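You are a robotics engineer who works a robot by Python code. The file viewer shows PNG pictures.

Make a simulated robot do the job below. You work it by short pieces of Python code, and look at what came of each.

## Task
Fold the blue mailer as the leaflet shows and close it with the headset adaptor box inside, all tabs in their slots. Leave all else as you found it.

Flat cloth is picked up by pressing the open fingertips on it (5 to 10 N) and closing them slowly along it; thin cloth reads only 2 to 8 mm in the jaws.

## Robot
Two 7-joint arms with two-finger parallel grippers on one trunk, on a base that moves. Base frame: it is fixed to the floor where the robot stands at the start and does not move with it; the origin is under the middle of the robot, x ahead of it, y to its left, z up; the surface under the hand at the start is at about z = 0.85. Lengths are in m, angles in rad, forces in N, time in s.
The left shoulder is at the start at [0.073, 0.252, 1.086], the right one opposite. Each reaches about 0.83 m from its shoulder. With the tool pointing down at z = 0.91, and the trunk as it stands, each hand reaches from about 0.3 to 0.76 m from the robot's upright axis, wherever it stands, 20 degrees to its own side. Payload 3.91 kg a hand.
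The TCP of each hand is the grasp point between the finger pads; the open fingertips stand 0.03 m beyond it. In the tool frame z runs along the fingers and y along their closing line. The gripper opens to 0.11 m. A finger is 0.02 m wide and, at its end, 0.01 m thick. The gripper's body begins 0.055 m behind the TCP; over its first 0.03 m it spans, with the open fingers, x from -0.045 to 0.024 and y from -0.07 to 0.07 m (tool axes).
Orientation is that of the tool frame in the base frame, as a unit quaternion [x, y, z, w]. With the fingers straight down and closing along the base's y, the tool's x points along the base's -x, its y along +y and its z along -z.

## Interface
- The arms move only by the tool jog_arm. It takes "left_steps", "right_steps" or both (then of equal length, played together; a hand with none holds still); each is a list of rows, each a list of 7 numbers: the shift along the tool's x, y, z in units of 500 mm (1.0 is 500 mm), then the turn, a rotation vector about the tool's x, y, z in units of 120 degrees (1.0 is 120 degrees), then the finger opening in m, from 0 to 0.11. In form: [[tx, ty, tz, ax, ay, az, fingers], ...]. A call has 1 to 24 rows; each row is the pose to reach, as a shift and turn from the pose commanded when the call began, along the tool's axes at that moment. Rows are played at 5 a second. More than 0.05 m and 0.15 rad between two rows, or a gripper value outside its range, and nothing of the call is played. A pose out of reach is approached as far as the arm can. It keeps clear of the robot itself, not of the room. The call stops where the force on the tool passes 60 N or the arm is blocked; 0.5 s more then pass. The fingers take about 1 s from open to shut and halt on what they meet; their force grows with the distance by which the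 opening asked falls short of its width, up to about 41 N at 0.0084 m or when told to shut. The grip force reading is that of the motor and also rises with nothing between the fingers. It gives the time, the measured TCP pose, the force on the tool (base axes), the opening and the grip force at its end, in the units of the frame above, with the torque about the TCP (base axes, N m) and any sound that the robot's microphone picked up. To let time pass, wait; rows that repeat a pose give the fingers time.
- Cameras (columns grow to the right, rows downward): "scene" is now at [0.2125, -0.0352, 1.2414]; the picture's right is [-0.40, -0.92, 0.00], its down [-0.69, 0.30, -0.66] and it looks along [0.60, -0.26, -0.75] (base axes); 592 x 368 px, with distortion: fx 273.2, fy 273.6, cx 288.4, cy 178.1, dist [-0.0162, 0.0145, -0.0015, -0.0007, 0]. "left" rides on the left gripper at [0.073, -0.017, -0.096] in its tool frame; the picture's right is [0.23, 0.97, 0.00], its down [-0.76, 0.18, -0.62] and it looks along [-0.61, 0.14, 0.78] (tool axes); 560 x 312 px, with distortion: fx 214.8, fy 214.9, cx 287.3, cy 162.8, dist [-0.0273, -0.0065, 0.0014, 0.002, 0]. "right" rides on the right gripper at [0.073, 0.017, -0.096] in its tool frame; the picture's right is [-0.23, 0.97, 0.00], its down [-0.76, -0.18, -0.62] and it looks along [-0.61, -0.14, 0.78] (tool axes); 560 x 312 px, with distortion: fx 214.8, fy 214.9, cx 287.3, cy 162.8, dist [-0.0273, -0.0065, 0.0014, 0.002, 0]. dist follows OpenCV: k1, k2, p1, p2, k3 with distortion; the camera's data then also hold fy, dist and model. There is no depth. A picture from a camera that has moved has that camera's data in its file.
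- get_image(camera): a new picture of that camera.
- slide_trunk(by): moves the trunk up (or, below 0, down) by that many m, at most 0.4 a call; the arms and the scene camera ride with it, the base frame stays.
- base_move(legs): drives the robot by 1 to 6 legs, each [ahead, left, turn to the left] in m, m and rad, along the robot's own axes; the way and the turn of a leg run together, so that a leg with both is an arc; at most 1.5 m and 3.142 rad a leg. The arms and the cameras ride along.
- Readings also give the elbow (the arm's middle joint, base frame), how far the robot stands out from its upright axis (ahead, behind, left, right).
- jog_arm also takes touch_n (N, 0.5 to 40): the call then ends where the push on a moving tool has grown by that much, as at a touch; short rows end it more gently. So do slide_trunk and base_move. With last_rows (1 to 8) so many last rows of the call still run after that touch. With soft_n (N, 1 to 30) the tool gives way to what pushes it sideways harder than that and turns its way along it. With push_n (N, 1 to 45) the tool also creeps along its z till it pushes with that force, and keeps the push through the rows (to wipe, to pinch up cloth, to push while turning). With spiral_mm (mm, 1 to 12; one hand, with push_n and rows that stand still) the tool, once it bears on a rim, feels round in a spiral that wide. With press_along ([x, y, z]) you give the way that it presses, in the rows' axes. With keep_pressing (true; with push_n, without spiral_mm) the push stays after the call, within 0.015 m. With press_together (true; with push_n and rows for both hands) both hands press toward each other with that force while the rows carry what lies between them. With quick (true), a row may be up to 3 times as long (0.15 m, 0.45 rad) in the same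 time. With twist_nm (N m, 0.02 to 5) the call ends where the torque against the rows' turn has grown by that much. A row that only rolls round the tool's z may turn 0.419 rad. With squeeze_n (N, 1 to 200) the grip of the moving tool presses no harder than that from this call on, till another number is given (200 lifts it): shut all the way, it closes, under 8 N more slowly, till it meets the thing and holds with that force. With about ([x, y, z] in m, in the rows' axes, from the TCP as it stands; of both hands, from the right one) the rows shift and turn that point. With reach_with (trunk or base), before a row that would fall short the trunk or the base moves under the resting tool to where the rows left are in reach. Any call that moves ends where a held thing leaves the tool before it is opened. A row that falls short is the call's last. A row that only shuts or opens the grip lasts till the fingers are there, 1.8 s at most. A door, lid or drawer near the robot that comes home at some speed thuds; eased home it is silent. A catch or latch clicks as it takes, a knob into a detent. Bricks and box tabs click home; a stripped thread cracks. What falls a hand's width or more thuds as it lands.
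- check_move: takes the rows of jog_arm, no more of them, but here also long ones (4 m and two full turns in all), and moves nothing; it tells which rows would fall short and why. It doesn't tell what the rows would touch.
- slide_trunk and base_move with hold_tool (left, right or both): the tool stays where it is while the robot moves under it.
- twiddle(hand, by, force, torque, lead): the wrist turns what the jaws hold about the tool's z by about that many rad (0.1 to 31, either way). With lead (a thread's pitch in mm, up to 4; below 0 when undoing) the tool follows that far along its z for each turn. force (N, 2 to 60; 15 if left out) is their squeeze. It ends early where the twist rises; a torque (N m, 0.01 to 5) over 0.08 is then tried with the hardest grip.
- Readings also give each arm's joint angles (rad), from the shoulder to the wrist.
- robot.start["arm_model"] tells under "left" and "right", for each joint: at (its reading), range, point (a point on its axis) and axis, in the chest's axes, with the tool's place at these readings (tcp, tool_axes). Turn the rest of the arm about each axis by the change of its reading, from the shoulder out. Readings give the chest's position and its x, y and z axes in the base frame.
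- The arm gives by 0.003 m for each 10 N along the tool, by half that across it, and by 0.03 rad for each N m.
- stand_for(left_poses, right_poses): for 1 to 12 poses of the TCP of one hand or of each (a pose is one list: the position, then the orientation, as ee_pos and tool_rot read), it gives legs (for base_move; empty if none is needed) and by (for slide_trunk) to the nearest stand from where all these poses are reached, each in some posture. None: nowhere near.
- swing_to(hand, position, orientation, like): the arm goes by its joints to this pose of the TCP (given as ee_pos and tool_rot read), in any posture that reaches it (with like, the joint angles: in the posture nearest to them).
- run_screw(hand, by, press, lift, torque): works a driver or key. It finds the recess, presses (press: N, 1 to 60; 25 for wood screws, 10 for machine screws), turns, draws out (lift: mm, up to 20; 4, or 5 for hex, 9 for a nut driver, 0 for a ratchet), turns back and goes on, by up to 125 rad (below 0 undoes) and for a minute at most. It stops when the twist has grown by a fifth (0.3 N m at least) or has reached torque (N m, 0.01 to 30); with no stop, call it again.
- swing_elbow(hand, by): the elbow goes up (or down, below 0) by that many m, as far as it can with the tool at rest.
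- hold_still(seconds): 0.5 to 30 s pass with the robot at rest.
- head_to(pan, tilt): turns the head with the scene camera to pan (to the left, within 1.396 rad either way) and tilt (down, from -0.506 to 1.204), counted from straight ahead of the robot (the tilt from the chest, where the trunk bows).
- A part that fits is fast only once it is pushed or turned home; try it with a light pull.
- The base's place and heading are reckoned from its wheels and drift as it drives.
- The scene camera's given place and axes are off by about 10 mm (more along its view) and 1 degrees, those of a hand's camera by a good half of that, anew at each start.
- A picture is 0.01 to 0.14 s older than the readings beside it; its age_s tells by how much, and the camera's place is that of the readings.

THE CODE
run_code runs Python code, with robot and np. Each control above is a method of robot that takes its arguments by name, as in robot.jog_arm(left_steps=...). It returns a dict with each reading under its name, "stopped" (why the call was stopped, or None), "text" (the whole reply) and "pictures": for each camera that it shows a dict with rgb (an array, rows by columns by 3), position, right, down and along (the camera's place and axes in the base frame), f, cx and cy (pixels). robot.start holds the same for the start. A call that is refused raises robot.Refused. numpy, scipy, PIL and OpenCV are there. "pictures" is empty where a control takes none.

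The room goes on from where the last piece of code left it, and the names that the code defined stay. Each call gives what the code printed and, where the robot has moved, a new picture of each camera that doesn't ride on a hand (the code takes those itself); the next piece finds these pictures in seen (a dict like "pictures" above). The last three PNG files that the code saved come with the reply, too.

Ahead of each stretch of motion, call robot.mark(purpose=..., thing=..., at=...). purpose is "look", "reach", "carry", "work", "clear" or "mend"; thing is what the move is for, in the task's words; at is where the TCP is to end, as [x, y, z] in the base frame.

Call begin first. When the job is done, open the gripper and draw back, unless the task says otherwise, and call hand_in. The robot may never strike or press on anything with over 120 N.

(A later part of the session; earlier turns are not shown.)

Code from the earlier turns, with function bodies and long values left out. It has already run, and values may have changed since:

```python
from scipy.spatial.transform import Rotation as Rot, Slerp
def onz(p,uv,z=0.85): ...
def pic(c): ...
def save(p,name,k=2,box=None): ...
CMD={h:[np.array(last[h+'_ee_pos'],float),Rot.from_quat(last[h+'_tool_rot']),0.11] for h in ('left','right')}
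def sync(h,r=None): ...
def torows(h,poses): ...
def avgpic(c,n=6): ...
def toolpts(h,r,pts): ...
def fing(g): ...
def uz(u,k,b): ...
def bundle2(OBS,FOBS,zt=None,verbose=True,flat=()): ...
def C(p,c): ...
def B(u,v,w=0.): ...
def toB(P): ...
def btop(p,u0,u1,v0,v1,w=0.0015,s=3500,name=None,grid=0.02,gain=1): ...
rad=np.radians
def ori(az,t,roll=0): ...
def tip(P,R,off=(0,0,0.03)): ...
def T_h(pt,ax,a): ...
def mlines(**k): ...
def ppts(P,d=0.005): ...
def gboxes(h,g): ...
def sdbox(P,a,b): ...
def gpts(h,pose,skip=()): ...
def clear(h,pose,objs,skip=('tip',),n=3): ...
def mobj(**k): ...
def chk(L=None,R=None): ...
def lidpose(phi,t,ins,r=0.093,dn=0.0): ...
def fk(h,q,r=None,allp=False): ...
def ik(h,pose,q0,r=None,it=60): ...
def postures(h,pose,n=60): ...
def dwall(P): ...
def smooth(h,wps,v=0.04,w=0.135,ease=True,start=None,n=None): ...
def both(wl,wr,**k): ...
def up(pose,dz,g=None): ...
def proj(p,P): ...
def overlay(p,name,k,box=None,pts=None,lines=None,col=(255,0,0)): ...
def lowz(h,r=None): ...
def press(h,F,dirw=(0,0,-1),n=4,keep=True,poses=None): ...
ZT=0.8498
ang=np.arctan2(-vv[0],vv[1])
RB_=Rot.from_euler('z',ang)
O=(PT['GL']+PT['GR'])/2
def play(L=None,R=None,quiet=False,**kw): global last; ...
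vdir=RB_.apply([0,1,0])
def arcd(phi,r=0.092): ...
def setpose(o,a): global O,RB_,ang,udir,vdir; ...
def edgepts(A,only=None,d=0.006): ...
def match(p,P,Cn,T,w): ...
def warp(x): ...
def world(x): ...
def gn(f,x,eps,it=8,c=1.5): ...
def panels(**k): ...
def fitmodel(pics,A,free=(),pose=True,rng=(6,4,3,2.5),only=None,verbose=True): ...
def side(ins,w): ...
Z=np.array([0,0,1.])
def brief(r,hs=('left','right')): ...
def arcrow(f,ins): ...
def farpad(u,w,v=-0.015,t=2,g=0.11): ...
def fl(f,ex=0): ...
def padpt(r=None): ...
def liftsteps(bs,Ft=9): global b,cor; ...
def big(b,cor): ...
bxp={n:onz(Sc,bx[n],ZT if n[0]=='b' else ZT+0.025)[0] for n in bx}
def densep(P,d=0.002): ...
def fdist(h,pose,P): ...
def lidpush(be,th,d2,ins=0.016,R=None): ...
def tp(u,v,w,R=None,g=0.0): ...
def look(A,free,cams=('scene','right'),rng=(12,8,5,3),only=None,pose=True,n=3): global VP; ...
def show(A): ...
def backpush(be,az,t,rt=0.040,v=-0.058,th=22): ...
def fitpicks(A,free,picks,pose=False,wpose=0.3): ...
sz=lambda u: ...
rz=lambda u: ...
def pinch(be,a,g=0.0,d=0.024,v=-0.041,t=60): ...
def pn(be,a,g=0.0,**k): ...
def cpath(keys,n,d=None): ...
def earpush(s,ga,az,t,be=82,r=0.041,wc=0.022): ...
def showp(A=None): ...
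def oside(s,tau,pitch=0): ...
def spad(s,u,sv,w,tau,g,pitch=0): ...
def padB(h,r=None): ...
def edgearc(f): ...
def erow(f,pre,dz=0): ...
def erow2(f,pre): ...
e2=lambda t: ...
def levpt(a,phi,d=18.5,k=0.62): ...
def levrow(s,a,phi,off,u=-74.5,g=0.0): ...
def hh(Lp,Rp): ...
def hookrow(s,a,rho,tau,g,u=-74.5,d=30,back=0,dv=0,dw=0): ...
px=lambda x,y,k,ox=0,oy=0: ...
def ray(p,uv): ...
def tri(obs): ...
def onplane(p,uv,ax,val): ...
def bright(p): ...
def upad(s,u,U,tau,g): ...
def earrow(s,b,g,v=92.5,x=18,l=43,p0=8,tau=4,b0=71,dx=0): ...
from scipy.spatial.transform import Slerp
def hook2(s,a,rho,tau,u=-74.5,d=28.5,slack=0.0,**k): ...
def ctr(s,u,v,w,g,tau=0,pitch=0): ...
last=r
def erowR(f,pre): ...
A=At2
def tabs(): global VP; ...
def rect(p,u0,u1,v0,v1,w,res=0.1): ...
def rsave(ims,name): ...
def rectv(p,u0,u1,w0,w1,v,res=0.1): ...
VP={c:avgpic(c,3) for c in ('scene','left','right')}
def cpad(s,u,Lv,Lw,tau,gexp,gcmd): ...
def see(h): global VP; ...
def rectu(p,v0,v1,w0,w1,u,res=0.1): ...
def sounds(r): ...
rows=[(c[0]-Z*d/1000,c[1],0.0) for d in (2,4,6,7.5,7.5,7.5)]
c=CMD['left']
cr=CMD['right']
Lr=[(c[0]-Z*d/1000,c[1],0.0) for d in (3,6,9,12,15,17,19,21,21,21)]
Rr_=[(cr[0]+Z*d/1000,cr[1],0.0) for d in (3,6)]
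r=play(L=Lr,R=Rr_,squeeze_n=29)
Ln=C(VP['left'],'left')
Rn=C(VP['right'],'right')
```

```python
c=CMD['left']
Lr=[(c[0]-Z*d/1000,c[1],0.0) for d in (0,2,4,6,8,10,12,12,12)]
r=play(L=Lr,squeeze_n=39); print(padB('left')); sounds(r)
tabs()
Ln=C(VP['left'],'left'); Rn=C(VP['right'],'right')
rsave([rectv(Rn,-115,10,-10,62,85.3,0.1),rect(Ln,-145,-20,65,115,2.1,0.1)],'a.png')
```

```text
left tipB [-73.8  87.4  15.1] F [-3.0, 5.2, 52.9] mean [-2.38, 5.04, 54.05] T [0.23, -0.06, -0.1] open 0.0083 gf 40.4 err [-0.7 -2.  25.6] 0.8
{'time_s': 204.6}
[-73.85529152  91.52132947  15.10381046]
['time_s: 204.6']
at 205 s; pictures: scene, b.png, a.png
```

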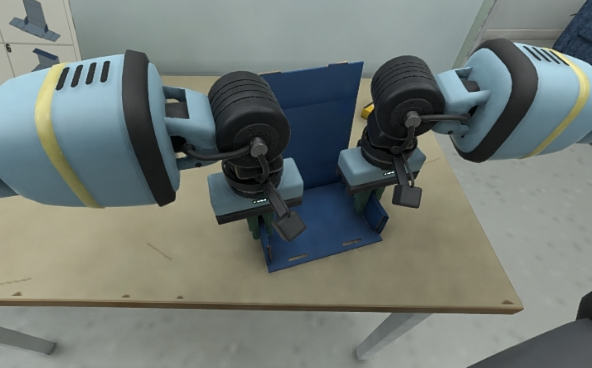

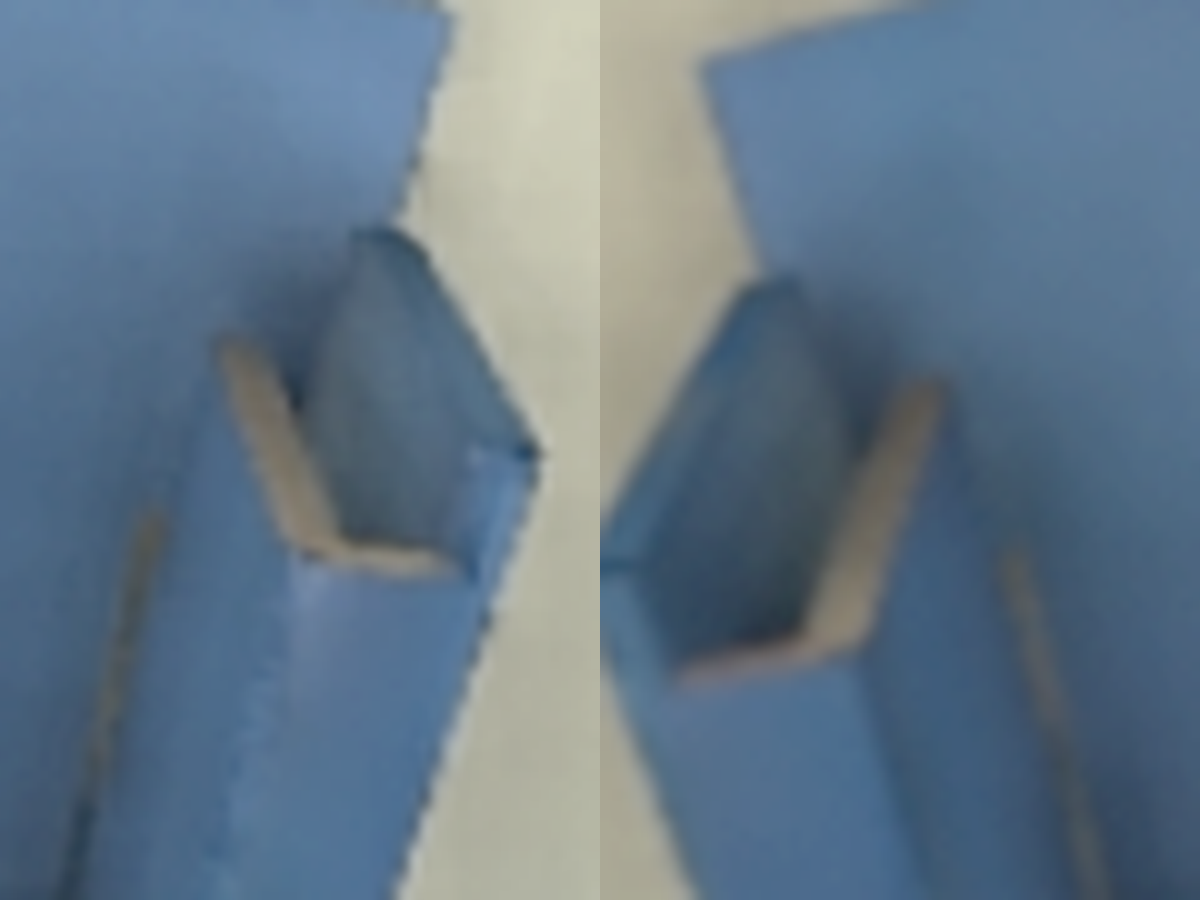

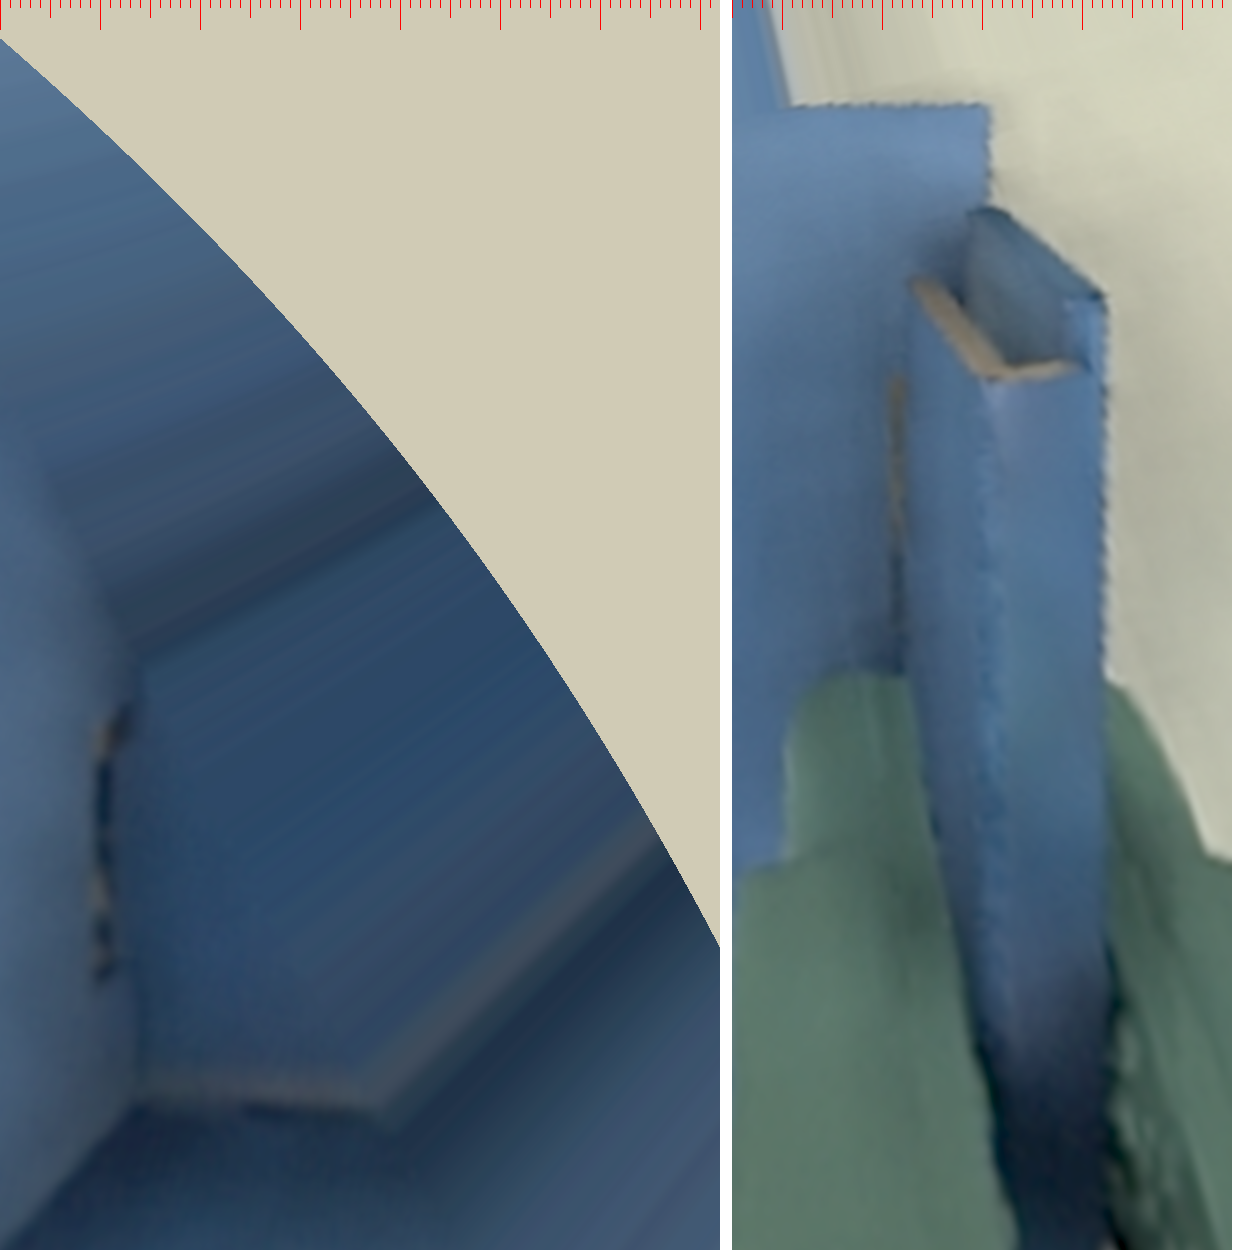

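```python
setpose(O-vdir*0.002,ang); ul=-74
c=CMD['left']
rows=[(c[0]+Z*d/1000,c[1],0.0) for d in (9,18,24)]
rows+=[cpad(1,ul,v,w,t,gg,gg) for v,w,t,gg in ((96,15,2,14),(96.5,19,9,20),(96.5,24,16,25),(96,29,23,25),(96,33,30,25),(95.5,35,35,25))]
robot.mark(purpose='work',thing='blue mailer: left inner wall (top crease)',at=rows[-1][0].tolist())
r=play(L=rows,squeeze_n=16); print(padB('left')); brief(r,('right',))
p0=cpad(1,ul,95.5,35,35,23,0)
rows=[p0]*3+[(p0[0]-Z*d/1000,p0[1],0.0) for d in (3,7,11,15,18,21,24,26,28,28)]
r=play(L=rows,squeeze_n=16); print(padB('left')); brief(r,('right',)); see('left')
```

```text
left tipB [-76.8  86.3  41.8] F [0.0, 1.7, -0.5] mean None T [0.12, 0.04, 0.02] open 0.0251 gf 2.5 err [-2.7  0.8 -0.2] 0.6
{'time_s': 206.8}
[-76.78983882  96.66558605  34.66114304]
right tipB [-72.3 -90.6   4.4] F [-0.9, -0.3, 13.0] mean None T [0.12, 0.01, -0.01] open 0.0088 gf 26.9 err [-0.4 -1.7  4.9] 0.6
{'time_s': 206.8}
left tipB [-75.4  83.8  29.9] F [-3.0, -2.7, 32.0] mean None T [-0.07, 0.13, 0.03] open 0.0244 gf 16.8 err [-1.4 -1.9 16. ] 1.0
{'time_s': 210.6}
[-75.27177677  93.72881088  22.74342815]
right tipB [-72.3 -90.7   4.3] F [3.0, 0.0, 11.4] mean None T [-0.18, 0.0, -0.01] open 0.0088 gf 26.7 err [-0.4 -1.6  4.8] 0.4
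{'time_s': 210.6}
at 211 s; pictures: scene, a.png, b.png, c.png
```

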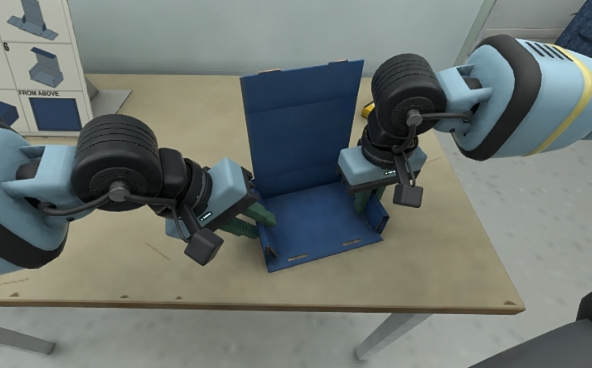

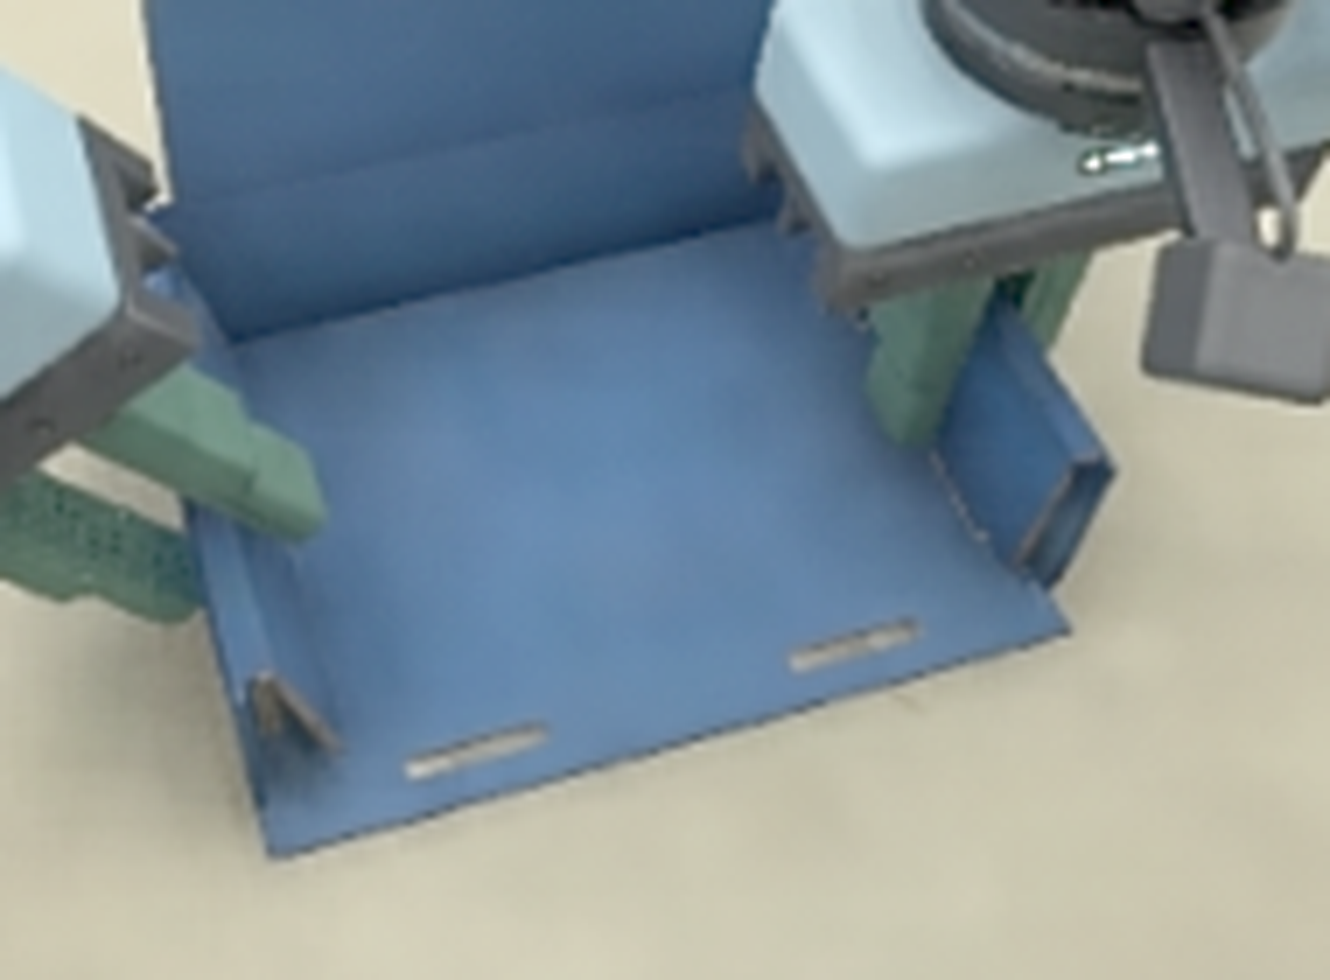

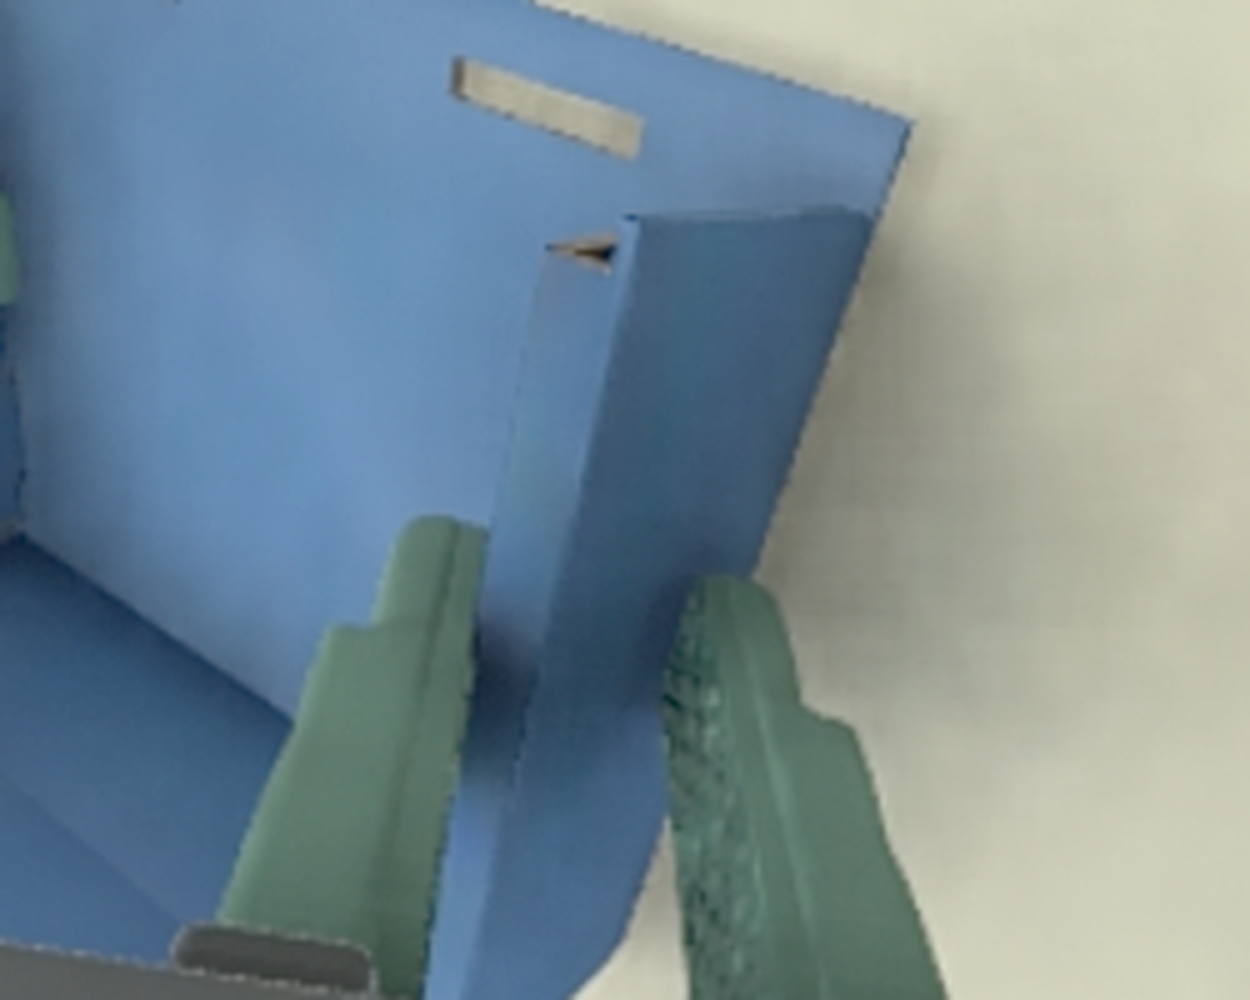

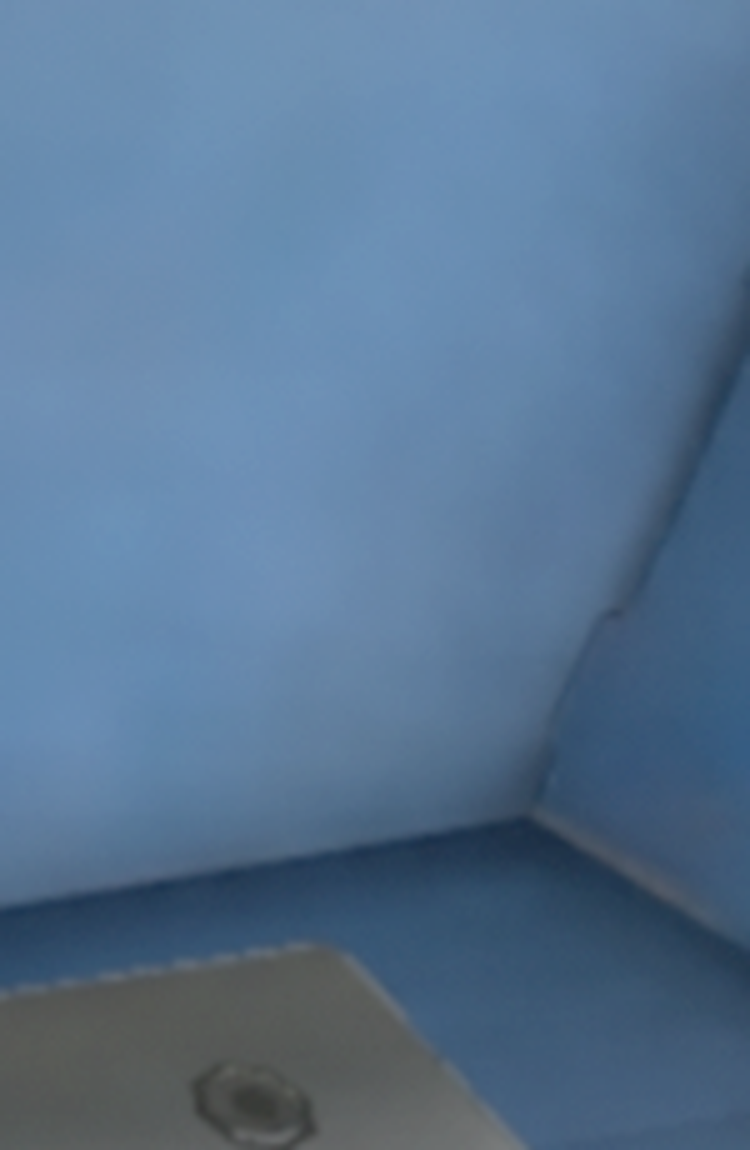

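```python
c=CMD['left']
rows=[(c[0]+Z*0.008,c[1],0.0),cpad(1,ul,95.5,22,34,29,29)]
rows+=[cpad(1,ul,v,w,t,gg,gg) for v,w,t,gg in ((95.7,22,27,26),(95.5,22,20,22.5),(95.5,22,13,19),(95.5,21,7,15.5),(95.3,20,2,12.3))]
p0=cpad(1,ul,95,19,0,9,0)
rows+=[p0]*3
robot.mark(purpose='work',thing='blue mailer: left inner wall tabs',at=(p0[0]-Z*0.006).tolist())
r=play(L=rows,squeeze_n=20); print(padB('left')); sounds(r)
if r['left_opening']<0.0097 and 'heard' not in r:
    r=play(L=[(p0[0]-Z*d/1000,p0[1],0.0) for d in (4,8,12,15,17,19,21,21)]); sounds(r)
tabs()
Ln=C(VP['left'],'left'); Rn=C(VP['right'],'right')
rsave([rectv(Rn,-115,10,-10,62,85.3,0.1),rect(Ln,-145,-20,65,115,2.1,0.1)],'a.png')
```

```text
left tipB [-76.1  90.2  22.2] F [2.1, -3.3, 6.0] mean [0.75, -3.41, 5.55] T [-0.12, 0.31, -0.03] open 0.0087 gf 28.6 err [-2.1 -0.5  3.2] 0.4
{'time_s': 212.6}
[-76.13700063  94.52715653  22.22653454]
['time_s: 212.6']
left tipB [-73.9  89.1  11.2] F [0.0, -2.2, 25.8] mean None T [-0.05, -0.03, 0.03] open 0.0095 gf 19.9 err [ 0.1 -1.4 13.2] 0.2
{'time_s': 214.4, 'heard': 'click, click'}
['time_s: 214.4', 'heard: click, click']
at 214 s; pictures: scene, b.png, a.png
```

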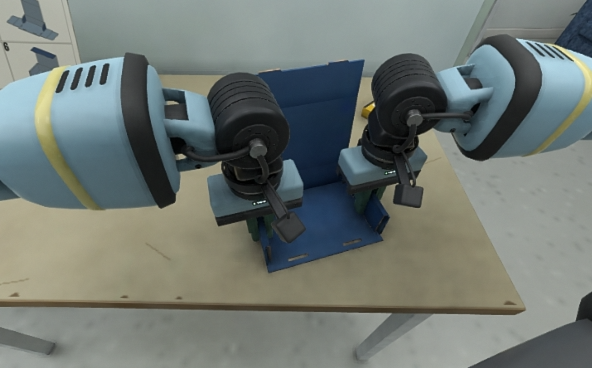

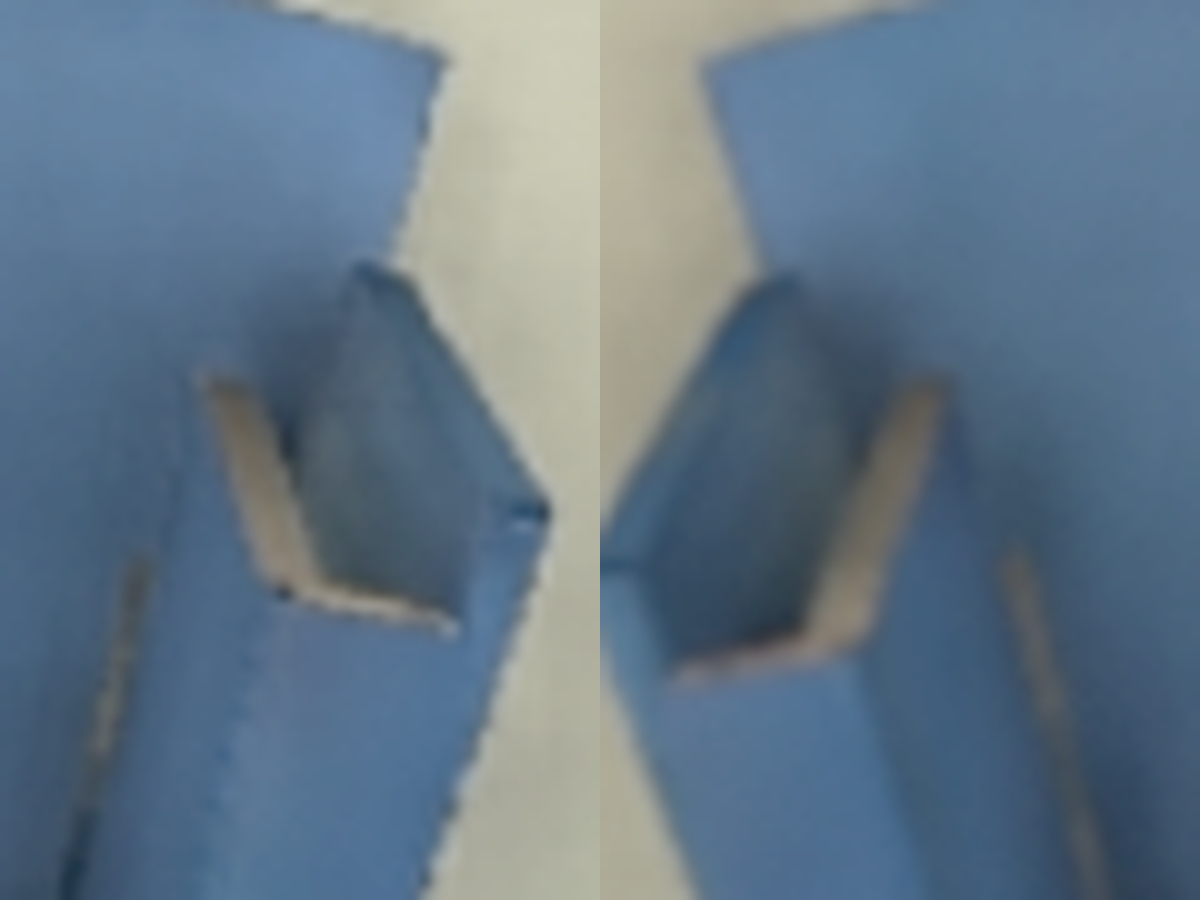

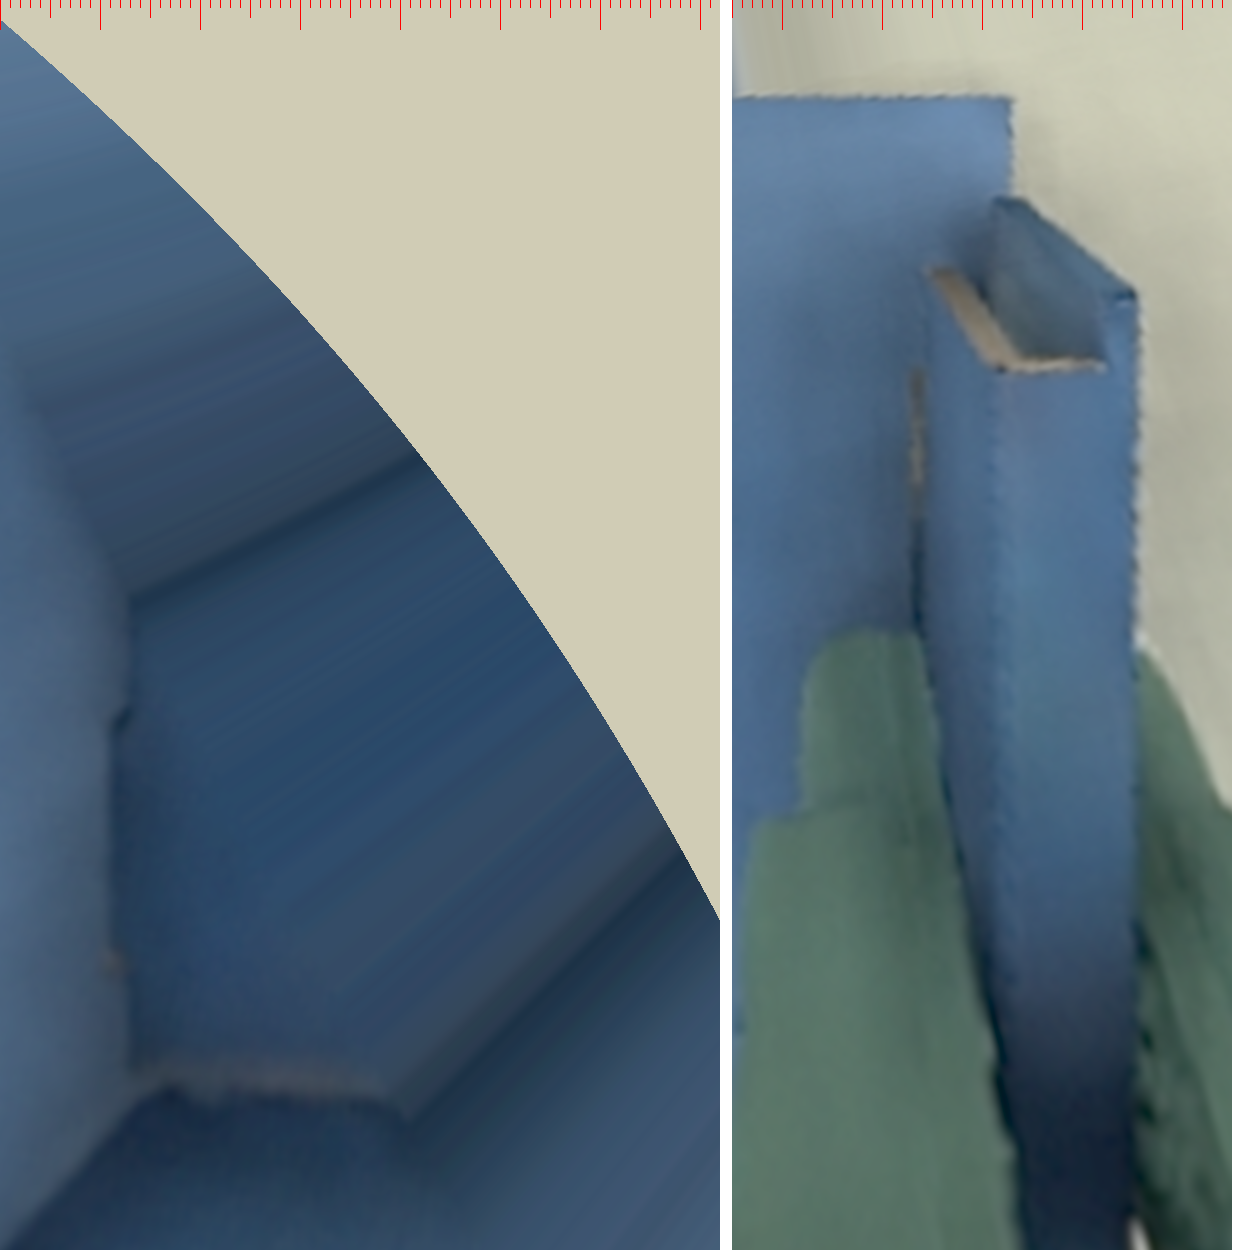

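```python
A.update(wL=90,sL=90,iL=90,wR=90,sR=90,iR=90,earL=90,earR=90)
print(bxp)
cs=np.array([bxp[k][:2] for k in ('tn','tl','tf','tr')]); cb=cs.mean(0); la=(cs[2]+cs[3]-cs[0]-cs[1])/2; azb=np.degrees(np.arctan2(-la[1],-la[0])); print(cb,azb,np.linalg.norm(la),np.linalg.norm(cs[1]-cs[0]))
def rbox(az,t):   # tool x toward az (base frame), wrist leaning toward az by t
    a=rad(az); x=np.array([np.cos(a),np.sin(a),0]); z=-Z
    return Rot.from_matrix(np.c_[x,np.cross(z,x),z])*Rot.from_euler('y',rad(-t))
print(rbox(115,15).apply([0,0,1]))
def fpin(s,back,lid,flap,g,v=61,d=36,dn=0):
    P=np.array([-1,1])+53.5*e2(back)+123.5*e2(back+lid); ph=back+lid+flap; Q=P+d*e2(ph)+dn*e2(ph+90)
    x=np.array([np.cos(rad(ph)),0,np.sin(rad(ph))]); z=np.array([0,-s,0.]); R=RB_*Rot.from_matrix(np.c_[x,np.cross(z,x),z])
    return (tip(B(Q[0]/1000,s*v/1000,Q[1]/1000),R),R,g)
def ikchk(h,p):
    r=robot.check_move(**{h+'_steps':torows(h,[p] if isinstance(p,tuple) else p)}); return r['text'][:260]
for t in (0,8,15):
    R=rbox(azb,t); p=(tip([cb[0],cb[1],ZT+0.006],R),R,0.08); ph=(p[0]+Z*0.07,R,0.08); print(t,ikchk('right',[up(tuple(CMD['right']),0.09),ph,p]))
c=CMD['left']
print(ikchk('left',[up(tuple(c),0.09),fpin(1,80,-3,3,0.04,v=130),fpin(1,80,-3,3,0.04),fpin(1,78,-13,70,0.0),fpin(1,78,-13,145,0.0),fpin(1,90,45,75,0.0)]))
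```

```text
{'bn': array([ 0.62686471, -0.38701477,  0.8498    ]), 'bl': array([ 0.6775185 , -0.36694602,  0.8498    ]), 'tl': array([ 0.66782311, -0.35906429,  0.8748    ]), 'tn': array([ 0.62744659, -0.38518353,  0.8748    ]), 'tf': array([ 0.719935  , -0.46585531,  0.8748    ]), 'tr': array([ 0.67256685, -0.48771111,  0.8748    ]), 'br': array([ 0.68027103, -0.49817384,  0.8498    ])}
[ 0.67194289 -0.42445356] 114.91569127916956 0.11539970227277901 0.04808823535829732
[ 0.10938165 -0.23456972 -0.96592583]
0 every row is in reach
8 every row is in reach
15 every row is in reach
every row is in reach
at 214 s; pictures: scene
```

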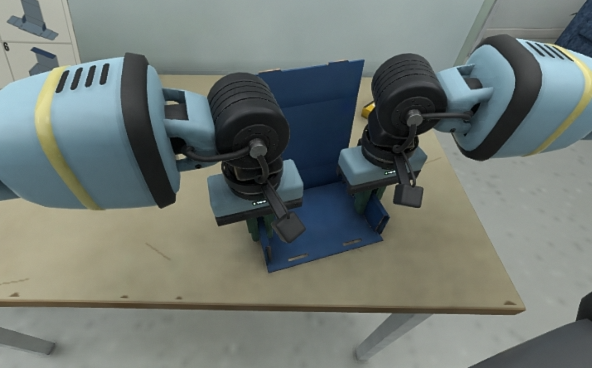

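```python
Rg=rbox(azb,4); R0=CMD['right'][1]; sl=Slerp([0,1],Rot.concatenate([R0,Rg]))
hov=(tip([cb[0],cb[1],ZT+0.075],Rg)+Rg.apply([0.004,0,0]),Rg,0.08)
cr=CMD['right']; cl=CMD['left']
R1=[(cr[0]+Z*0.004,cr[1],0.0),(cr[0]+Z*0.008-vdir*0.001,cr[1],0.026)]
L1=[(cl[0]+Z*0.012,cl[1],0.0),(cl[0]+Z*0.016,cl[1],0.026)]
WR=[tp(-73,-92,45,R0,0.03),tp(-73,-100,82,sl(0.04),0.036),tp(-40,-175,108,sl(0.4),0.06),tp(80,-245,112,sl(0.85),0.078),hov]
Lp=fpin(1,80,-3,3,0.04,v=135); L0=cl[1]; sll=Slerp([0,1],Rot.concatenate([L0,Lp[1]]))
WL=[tp(-74,92,50,L0,0.03),tp(-74,100,88,sll(0.05),0.034),tp(-55,140,145,sll(0.4),0.04),tp(-5,150,195,sll(0.8),0.04),Lp]
Ls=smooth('left',WL,start=L1[-1],v=0.04,w=0.14); Rs=smooth('right',WR,start=R1[-1],v=0.04,n=len(Ls)); print(len(Ls),len(Rs))
LL=L1+Ls; RR=R1+Rs
chk(L=LL,R=RR)
ob=mobj(**{**A,'back':82}); ob2=mobj(**{**A,'back':90})
print([min(clear('left',p,ob,skip=(),n=1)[0][0],clear('left',p,ob2,skip=(),n=1)[0][0]) for p in LL]); print([min(clear('right',p,ob,skip=(),n=1)[0][0],clear('right',p,ob2,skip=(),n=1)[0][0]) for p in RR]); print([round(hh(a,b)) for a,b in zip(LL,RR)])
```

```text
18 18
every row is in reach
[-4, 9, 10, 20, 13, -1, 5, 19, 31, 43, 53, 53, 52, 52, 55, 59, 60, 59, 58, 54]
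[-4, 7, 10, 10, 20, 25, 14, 7, 22, 33, 37, 49, 46, 31, 37, 47, 68, 84, 98, 106]
[36, 37, 38, 45, 64, 94, 127, 160, 190, 213, 222, 227, 234, 243, 255, 266, 275, 280, 282, 282]
at 214 s; pictures: scene
```

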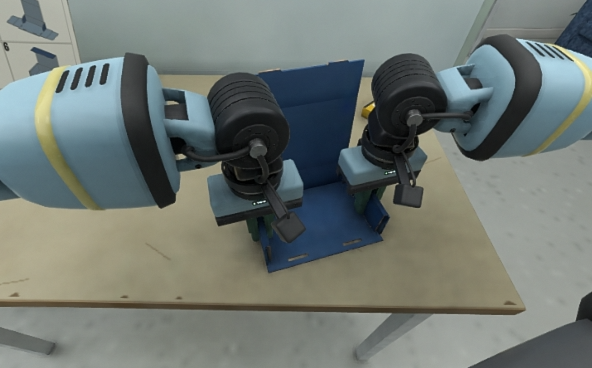

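```python
WR=[tp(-74,-92,45,R0,0.03),tp(-77,-102,82,sl(0.02),0.036),tp(-52,-180,108,sl(0.3),0.06),tp(70,-248,112,sl(0.85),0.078),hov]
Ry=lambda t: Slerp([0,1],Rot.concatenate([oside(1,t[0]),Lp[1]]))(t[1])
WL=[tp(-75,92,50,L0,0.03),tp(-78,102,88,Ry((8,0)),0.034),tp(-68,145,140,Ry((28,0.18)),0.04),tp(-15,155,192,Ry((45,0.7)),0.04),Lp]
Ls=smooth('left',WL,start=L1[-1],v=0.04,w=0.14); Rs=smooth('right',WR,start=R1[-1],v=0.04,n=len(Ls))
LL=L1+Ls; RR=R1+Rs
cL=[min(clear('left',p,ob,skip=(),n=1)[0][0],clear('left',p,ob2,skip=(),n=1)[0][0]) for p in LL]; cR=[min(clear('right',p,ob,skip=(),n=1)[0][0],clear('right',p,ob2,skip=(),n=1)[0][0]) for p in RR]; print(cL,cR)
if min(cL[3:])>=9 and min(cR[3:])>=9:
    robot.mark(purpose='reach',thing='headset adaptor box',at=hov[0].tolist())
    r=play(L=LL,R=RR,squeeze_n=200); sync('left'); sync('right')
    A=look({**A,'back':82},('back','lid','flap'),cams=('scene','left'),rng=(12,8,5,3)); VP['right']=avgpic('right',4); save(VP['right'],'c.png',3)
```

```text
[-4, 9, 10, 18, 39, 33, 31, 44, 61, 69, 67, 66, 65, 65, 65, 64, 65, 68, 65, 62, 57, 54] [-4, 7, 10, 10, 16, 32, 24, 16, 32, 44, 50, 52, 60, 61, 45, 38, 42, 56, 72, 85, 98, 106]
left tipB [ 40.9 133.6 210.6] F [-0.2, 0.1, 0.7] mean None T [0.0, 0.0, 0.0] open 0.0399 gf 0.0 err [-1.3 -1.4  1.2] 0.4
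right tipB [ 174.2 -264.2   73.3] F [0.6, -0.5, -0.6] mean None T [-0.01, 0.01, -0.01] open 0.0805 gf 0.0 err [ 1.9  0.  -1.4] 0.5
{'time_s': 220.0}
fit d(mm,mm,deg) [ 0.18  0.45 -0.59] {'back': 85.3, 'lid': -0.1, 'flap': 5.5} n [272, 165] rms 1.65 O [ 0.5075 -0.15    0.8498] -2.63
at 220 s; pictures: scene, a.png, b.png, c.png
```

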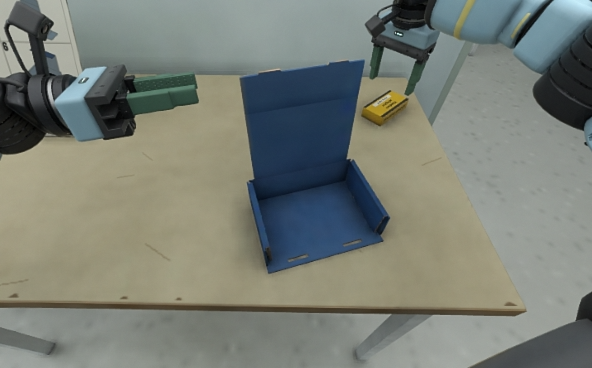

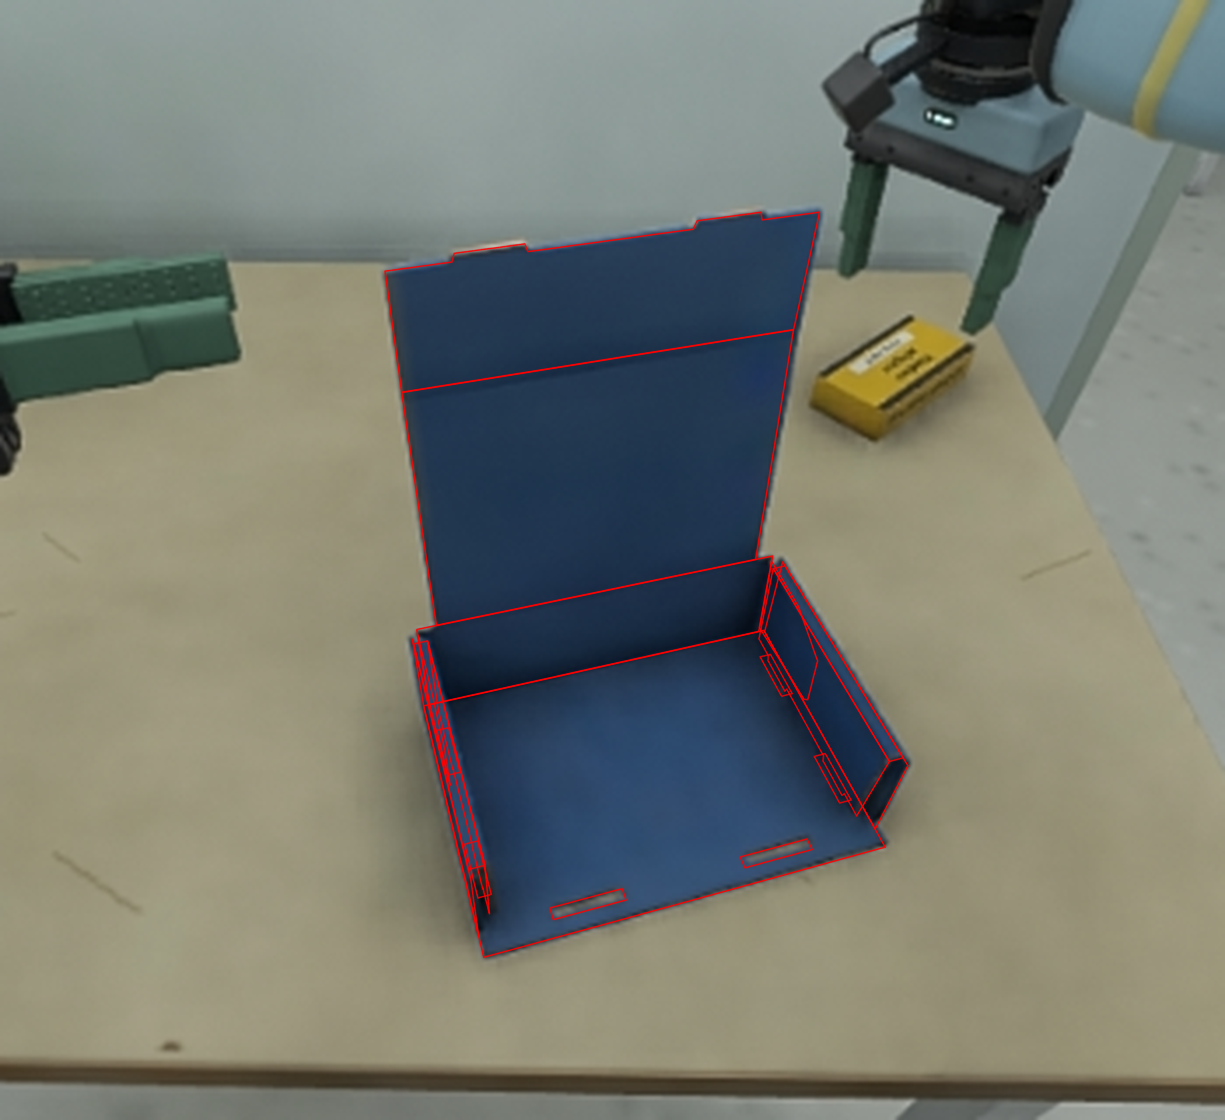

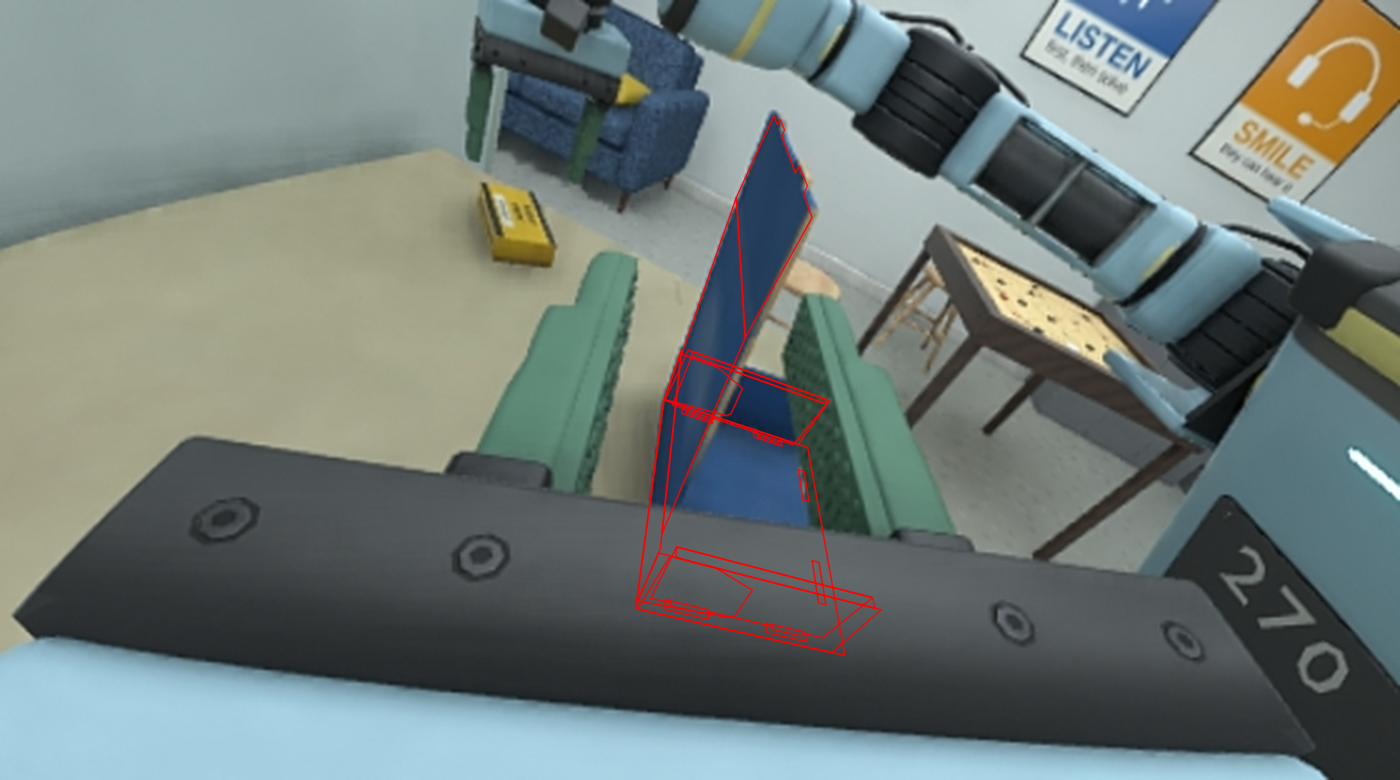

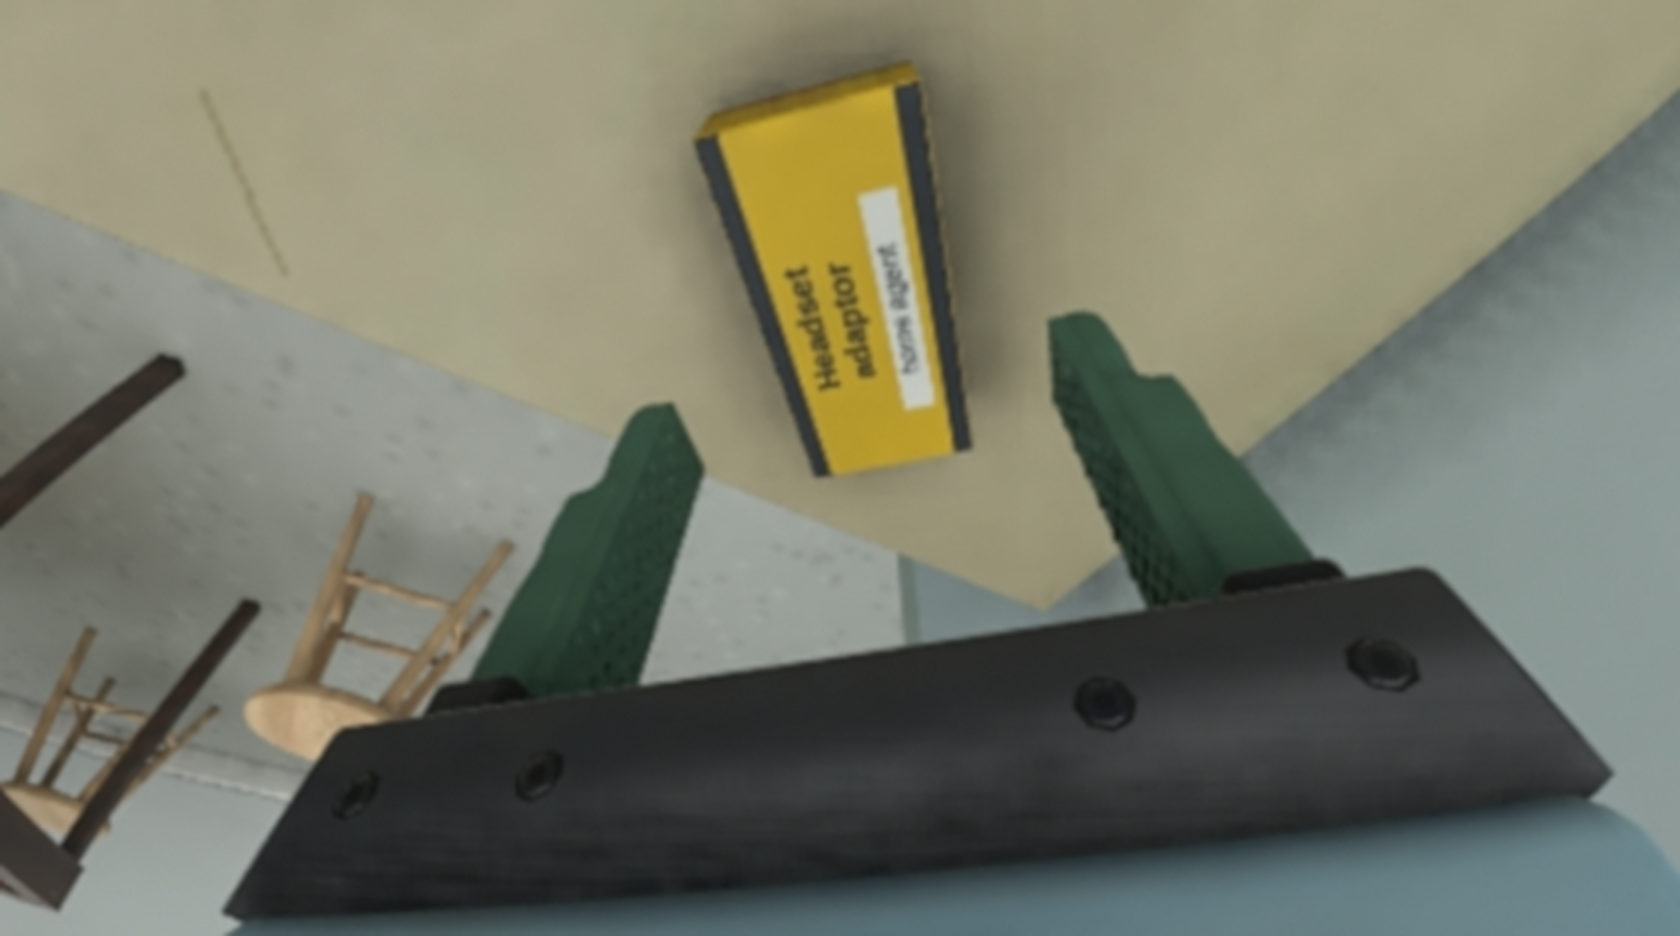

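```python
S,L_,R_=[C(VP[c],c) for c in ('scene','left','right')]
save(VP['scene'],'a.png',16,(355,82,415,130))
pk={'tn':(696,140),'tl':(919,82),'tf':(972,448),'tr':(813,477)}
sk={'tn':(877,405),'tl':(813,378),'tf':(911,317),'tr':(975,342)}
pts={}
for k in pk:
    b,e=tri([(S,px(*sk[k],3.5,130,0)),(R_,px(*pk[k],3))]); pts[k]=B(*(b/1000)); print(k,pts[k].round(4),e)
hb=np.mean([p[2] for p in pts.values()]); print('height',hb-ZT)
q={k:onz(R_,[px(*pk[k],3)],hb)[0] for k in pk}; cs=np.array([q[k][:2] for k in ('tn','tl','tf','tr')]); cb2=cs.mean(0); la=(cs[2]+cs[3]-cs[0]-cs[1])/2; az2=np.degrees(np.arctan2(-la[1],-la[0])); print(cb2,az2,np.linalg.norm(la),np.linalg.norm(cs[1]-cs[0]),np.linalg.norm(cs[2]-cs[3]))
```

```text
tn [ 0.6284 -0.3832  0.8798] [2.1, 2.1]
tl [ 0.676  -0.3642  0.8722] [1.3, 1.3]
tf [ 0.7193 -0.4645  0.8739] [0.4, 0.4]
tr [ 0.6685 -0.4805  0.8811] [0.3, 0.3]
height 0.02695000000000003
[ 0.67222466 -0.42412868] 113.71220767993053 0.10662472735818569 0.052429398681534234 0.05392954288821873
at 220 s; pictures: a.png
```

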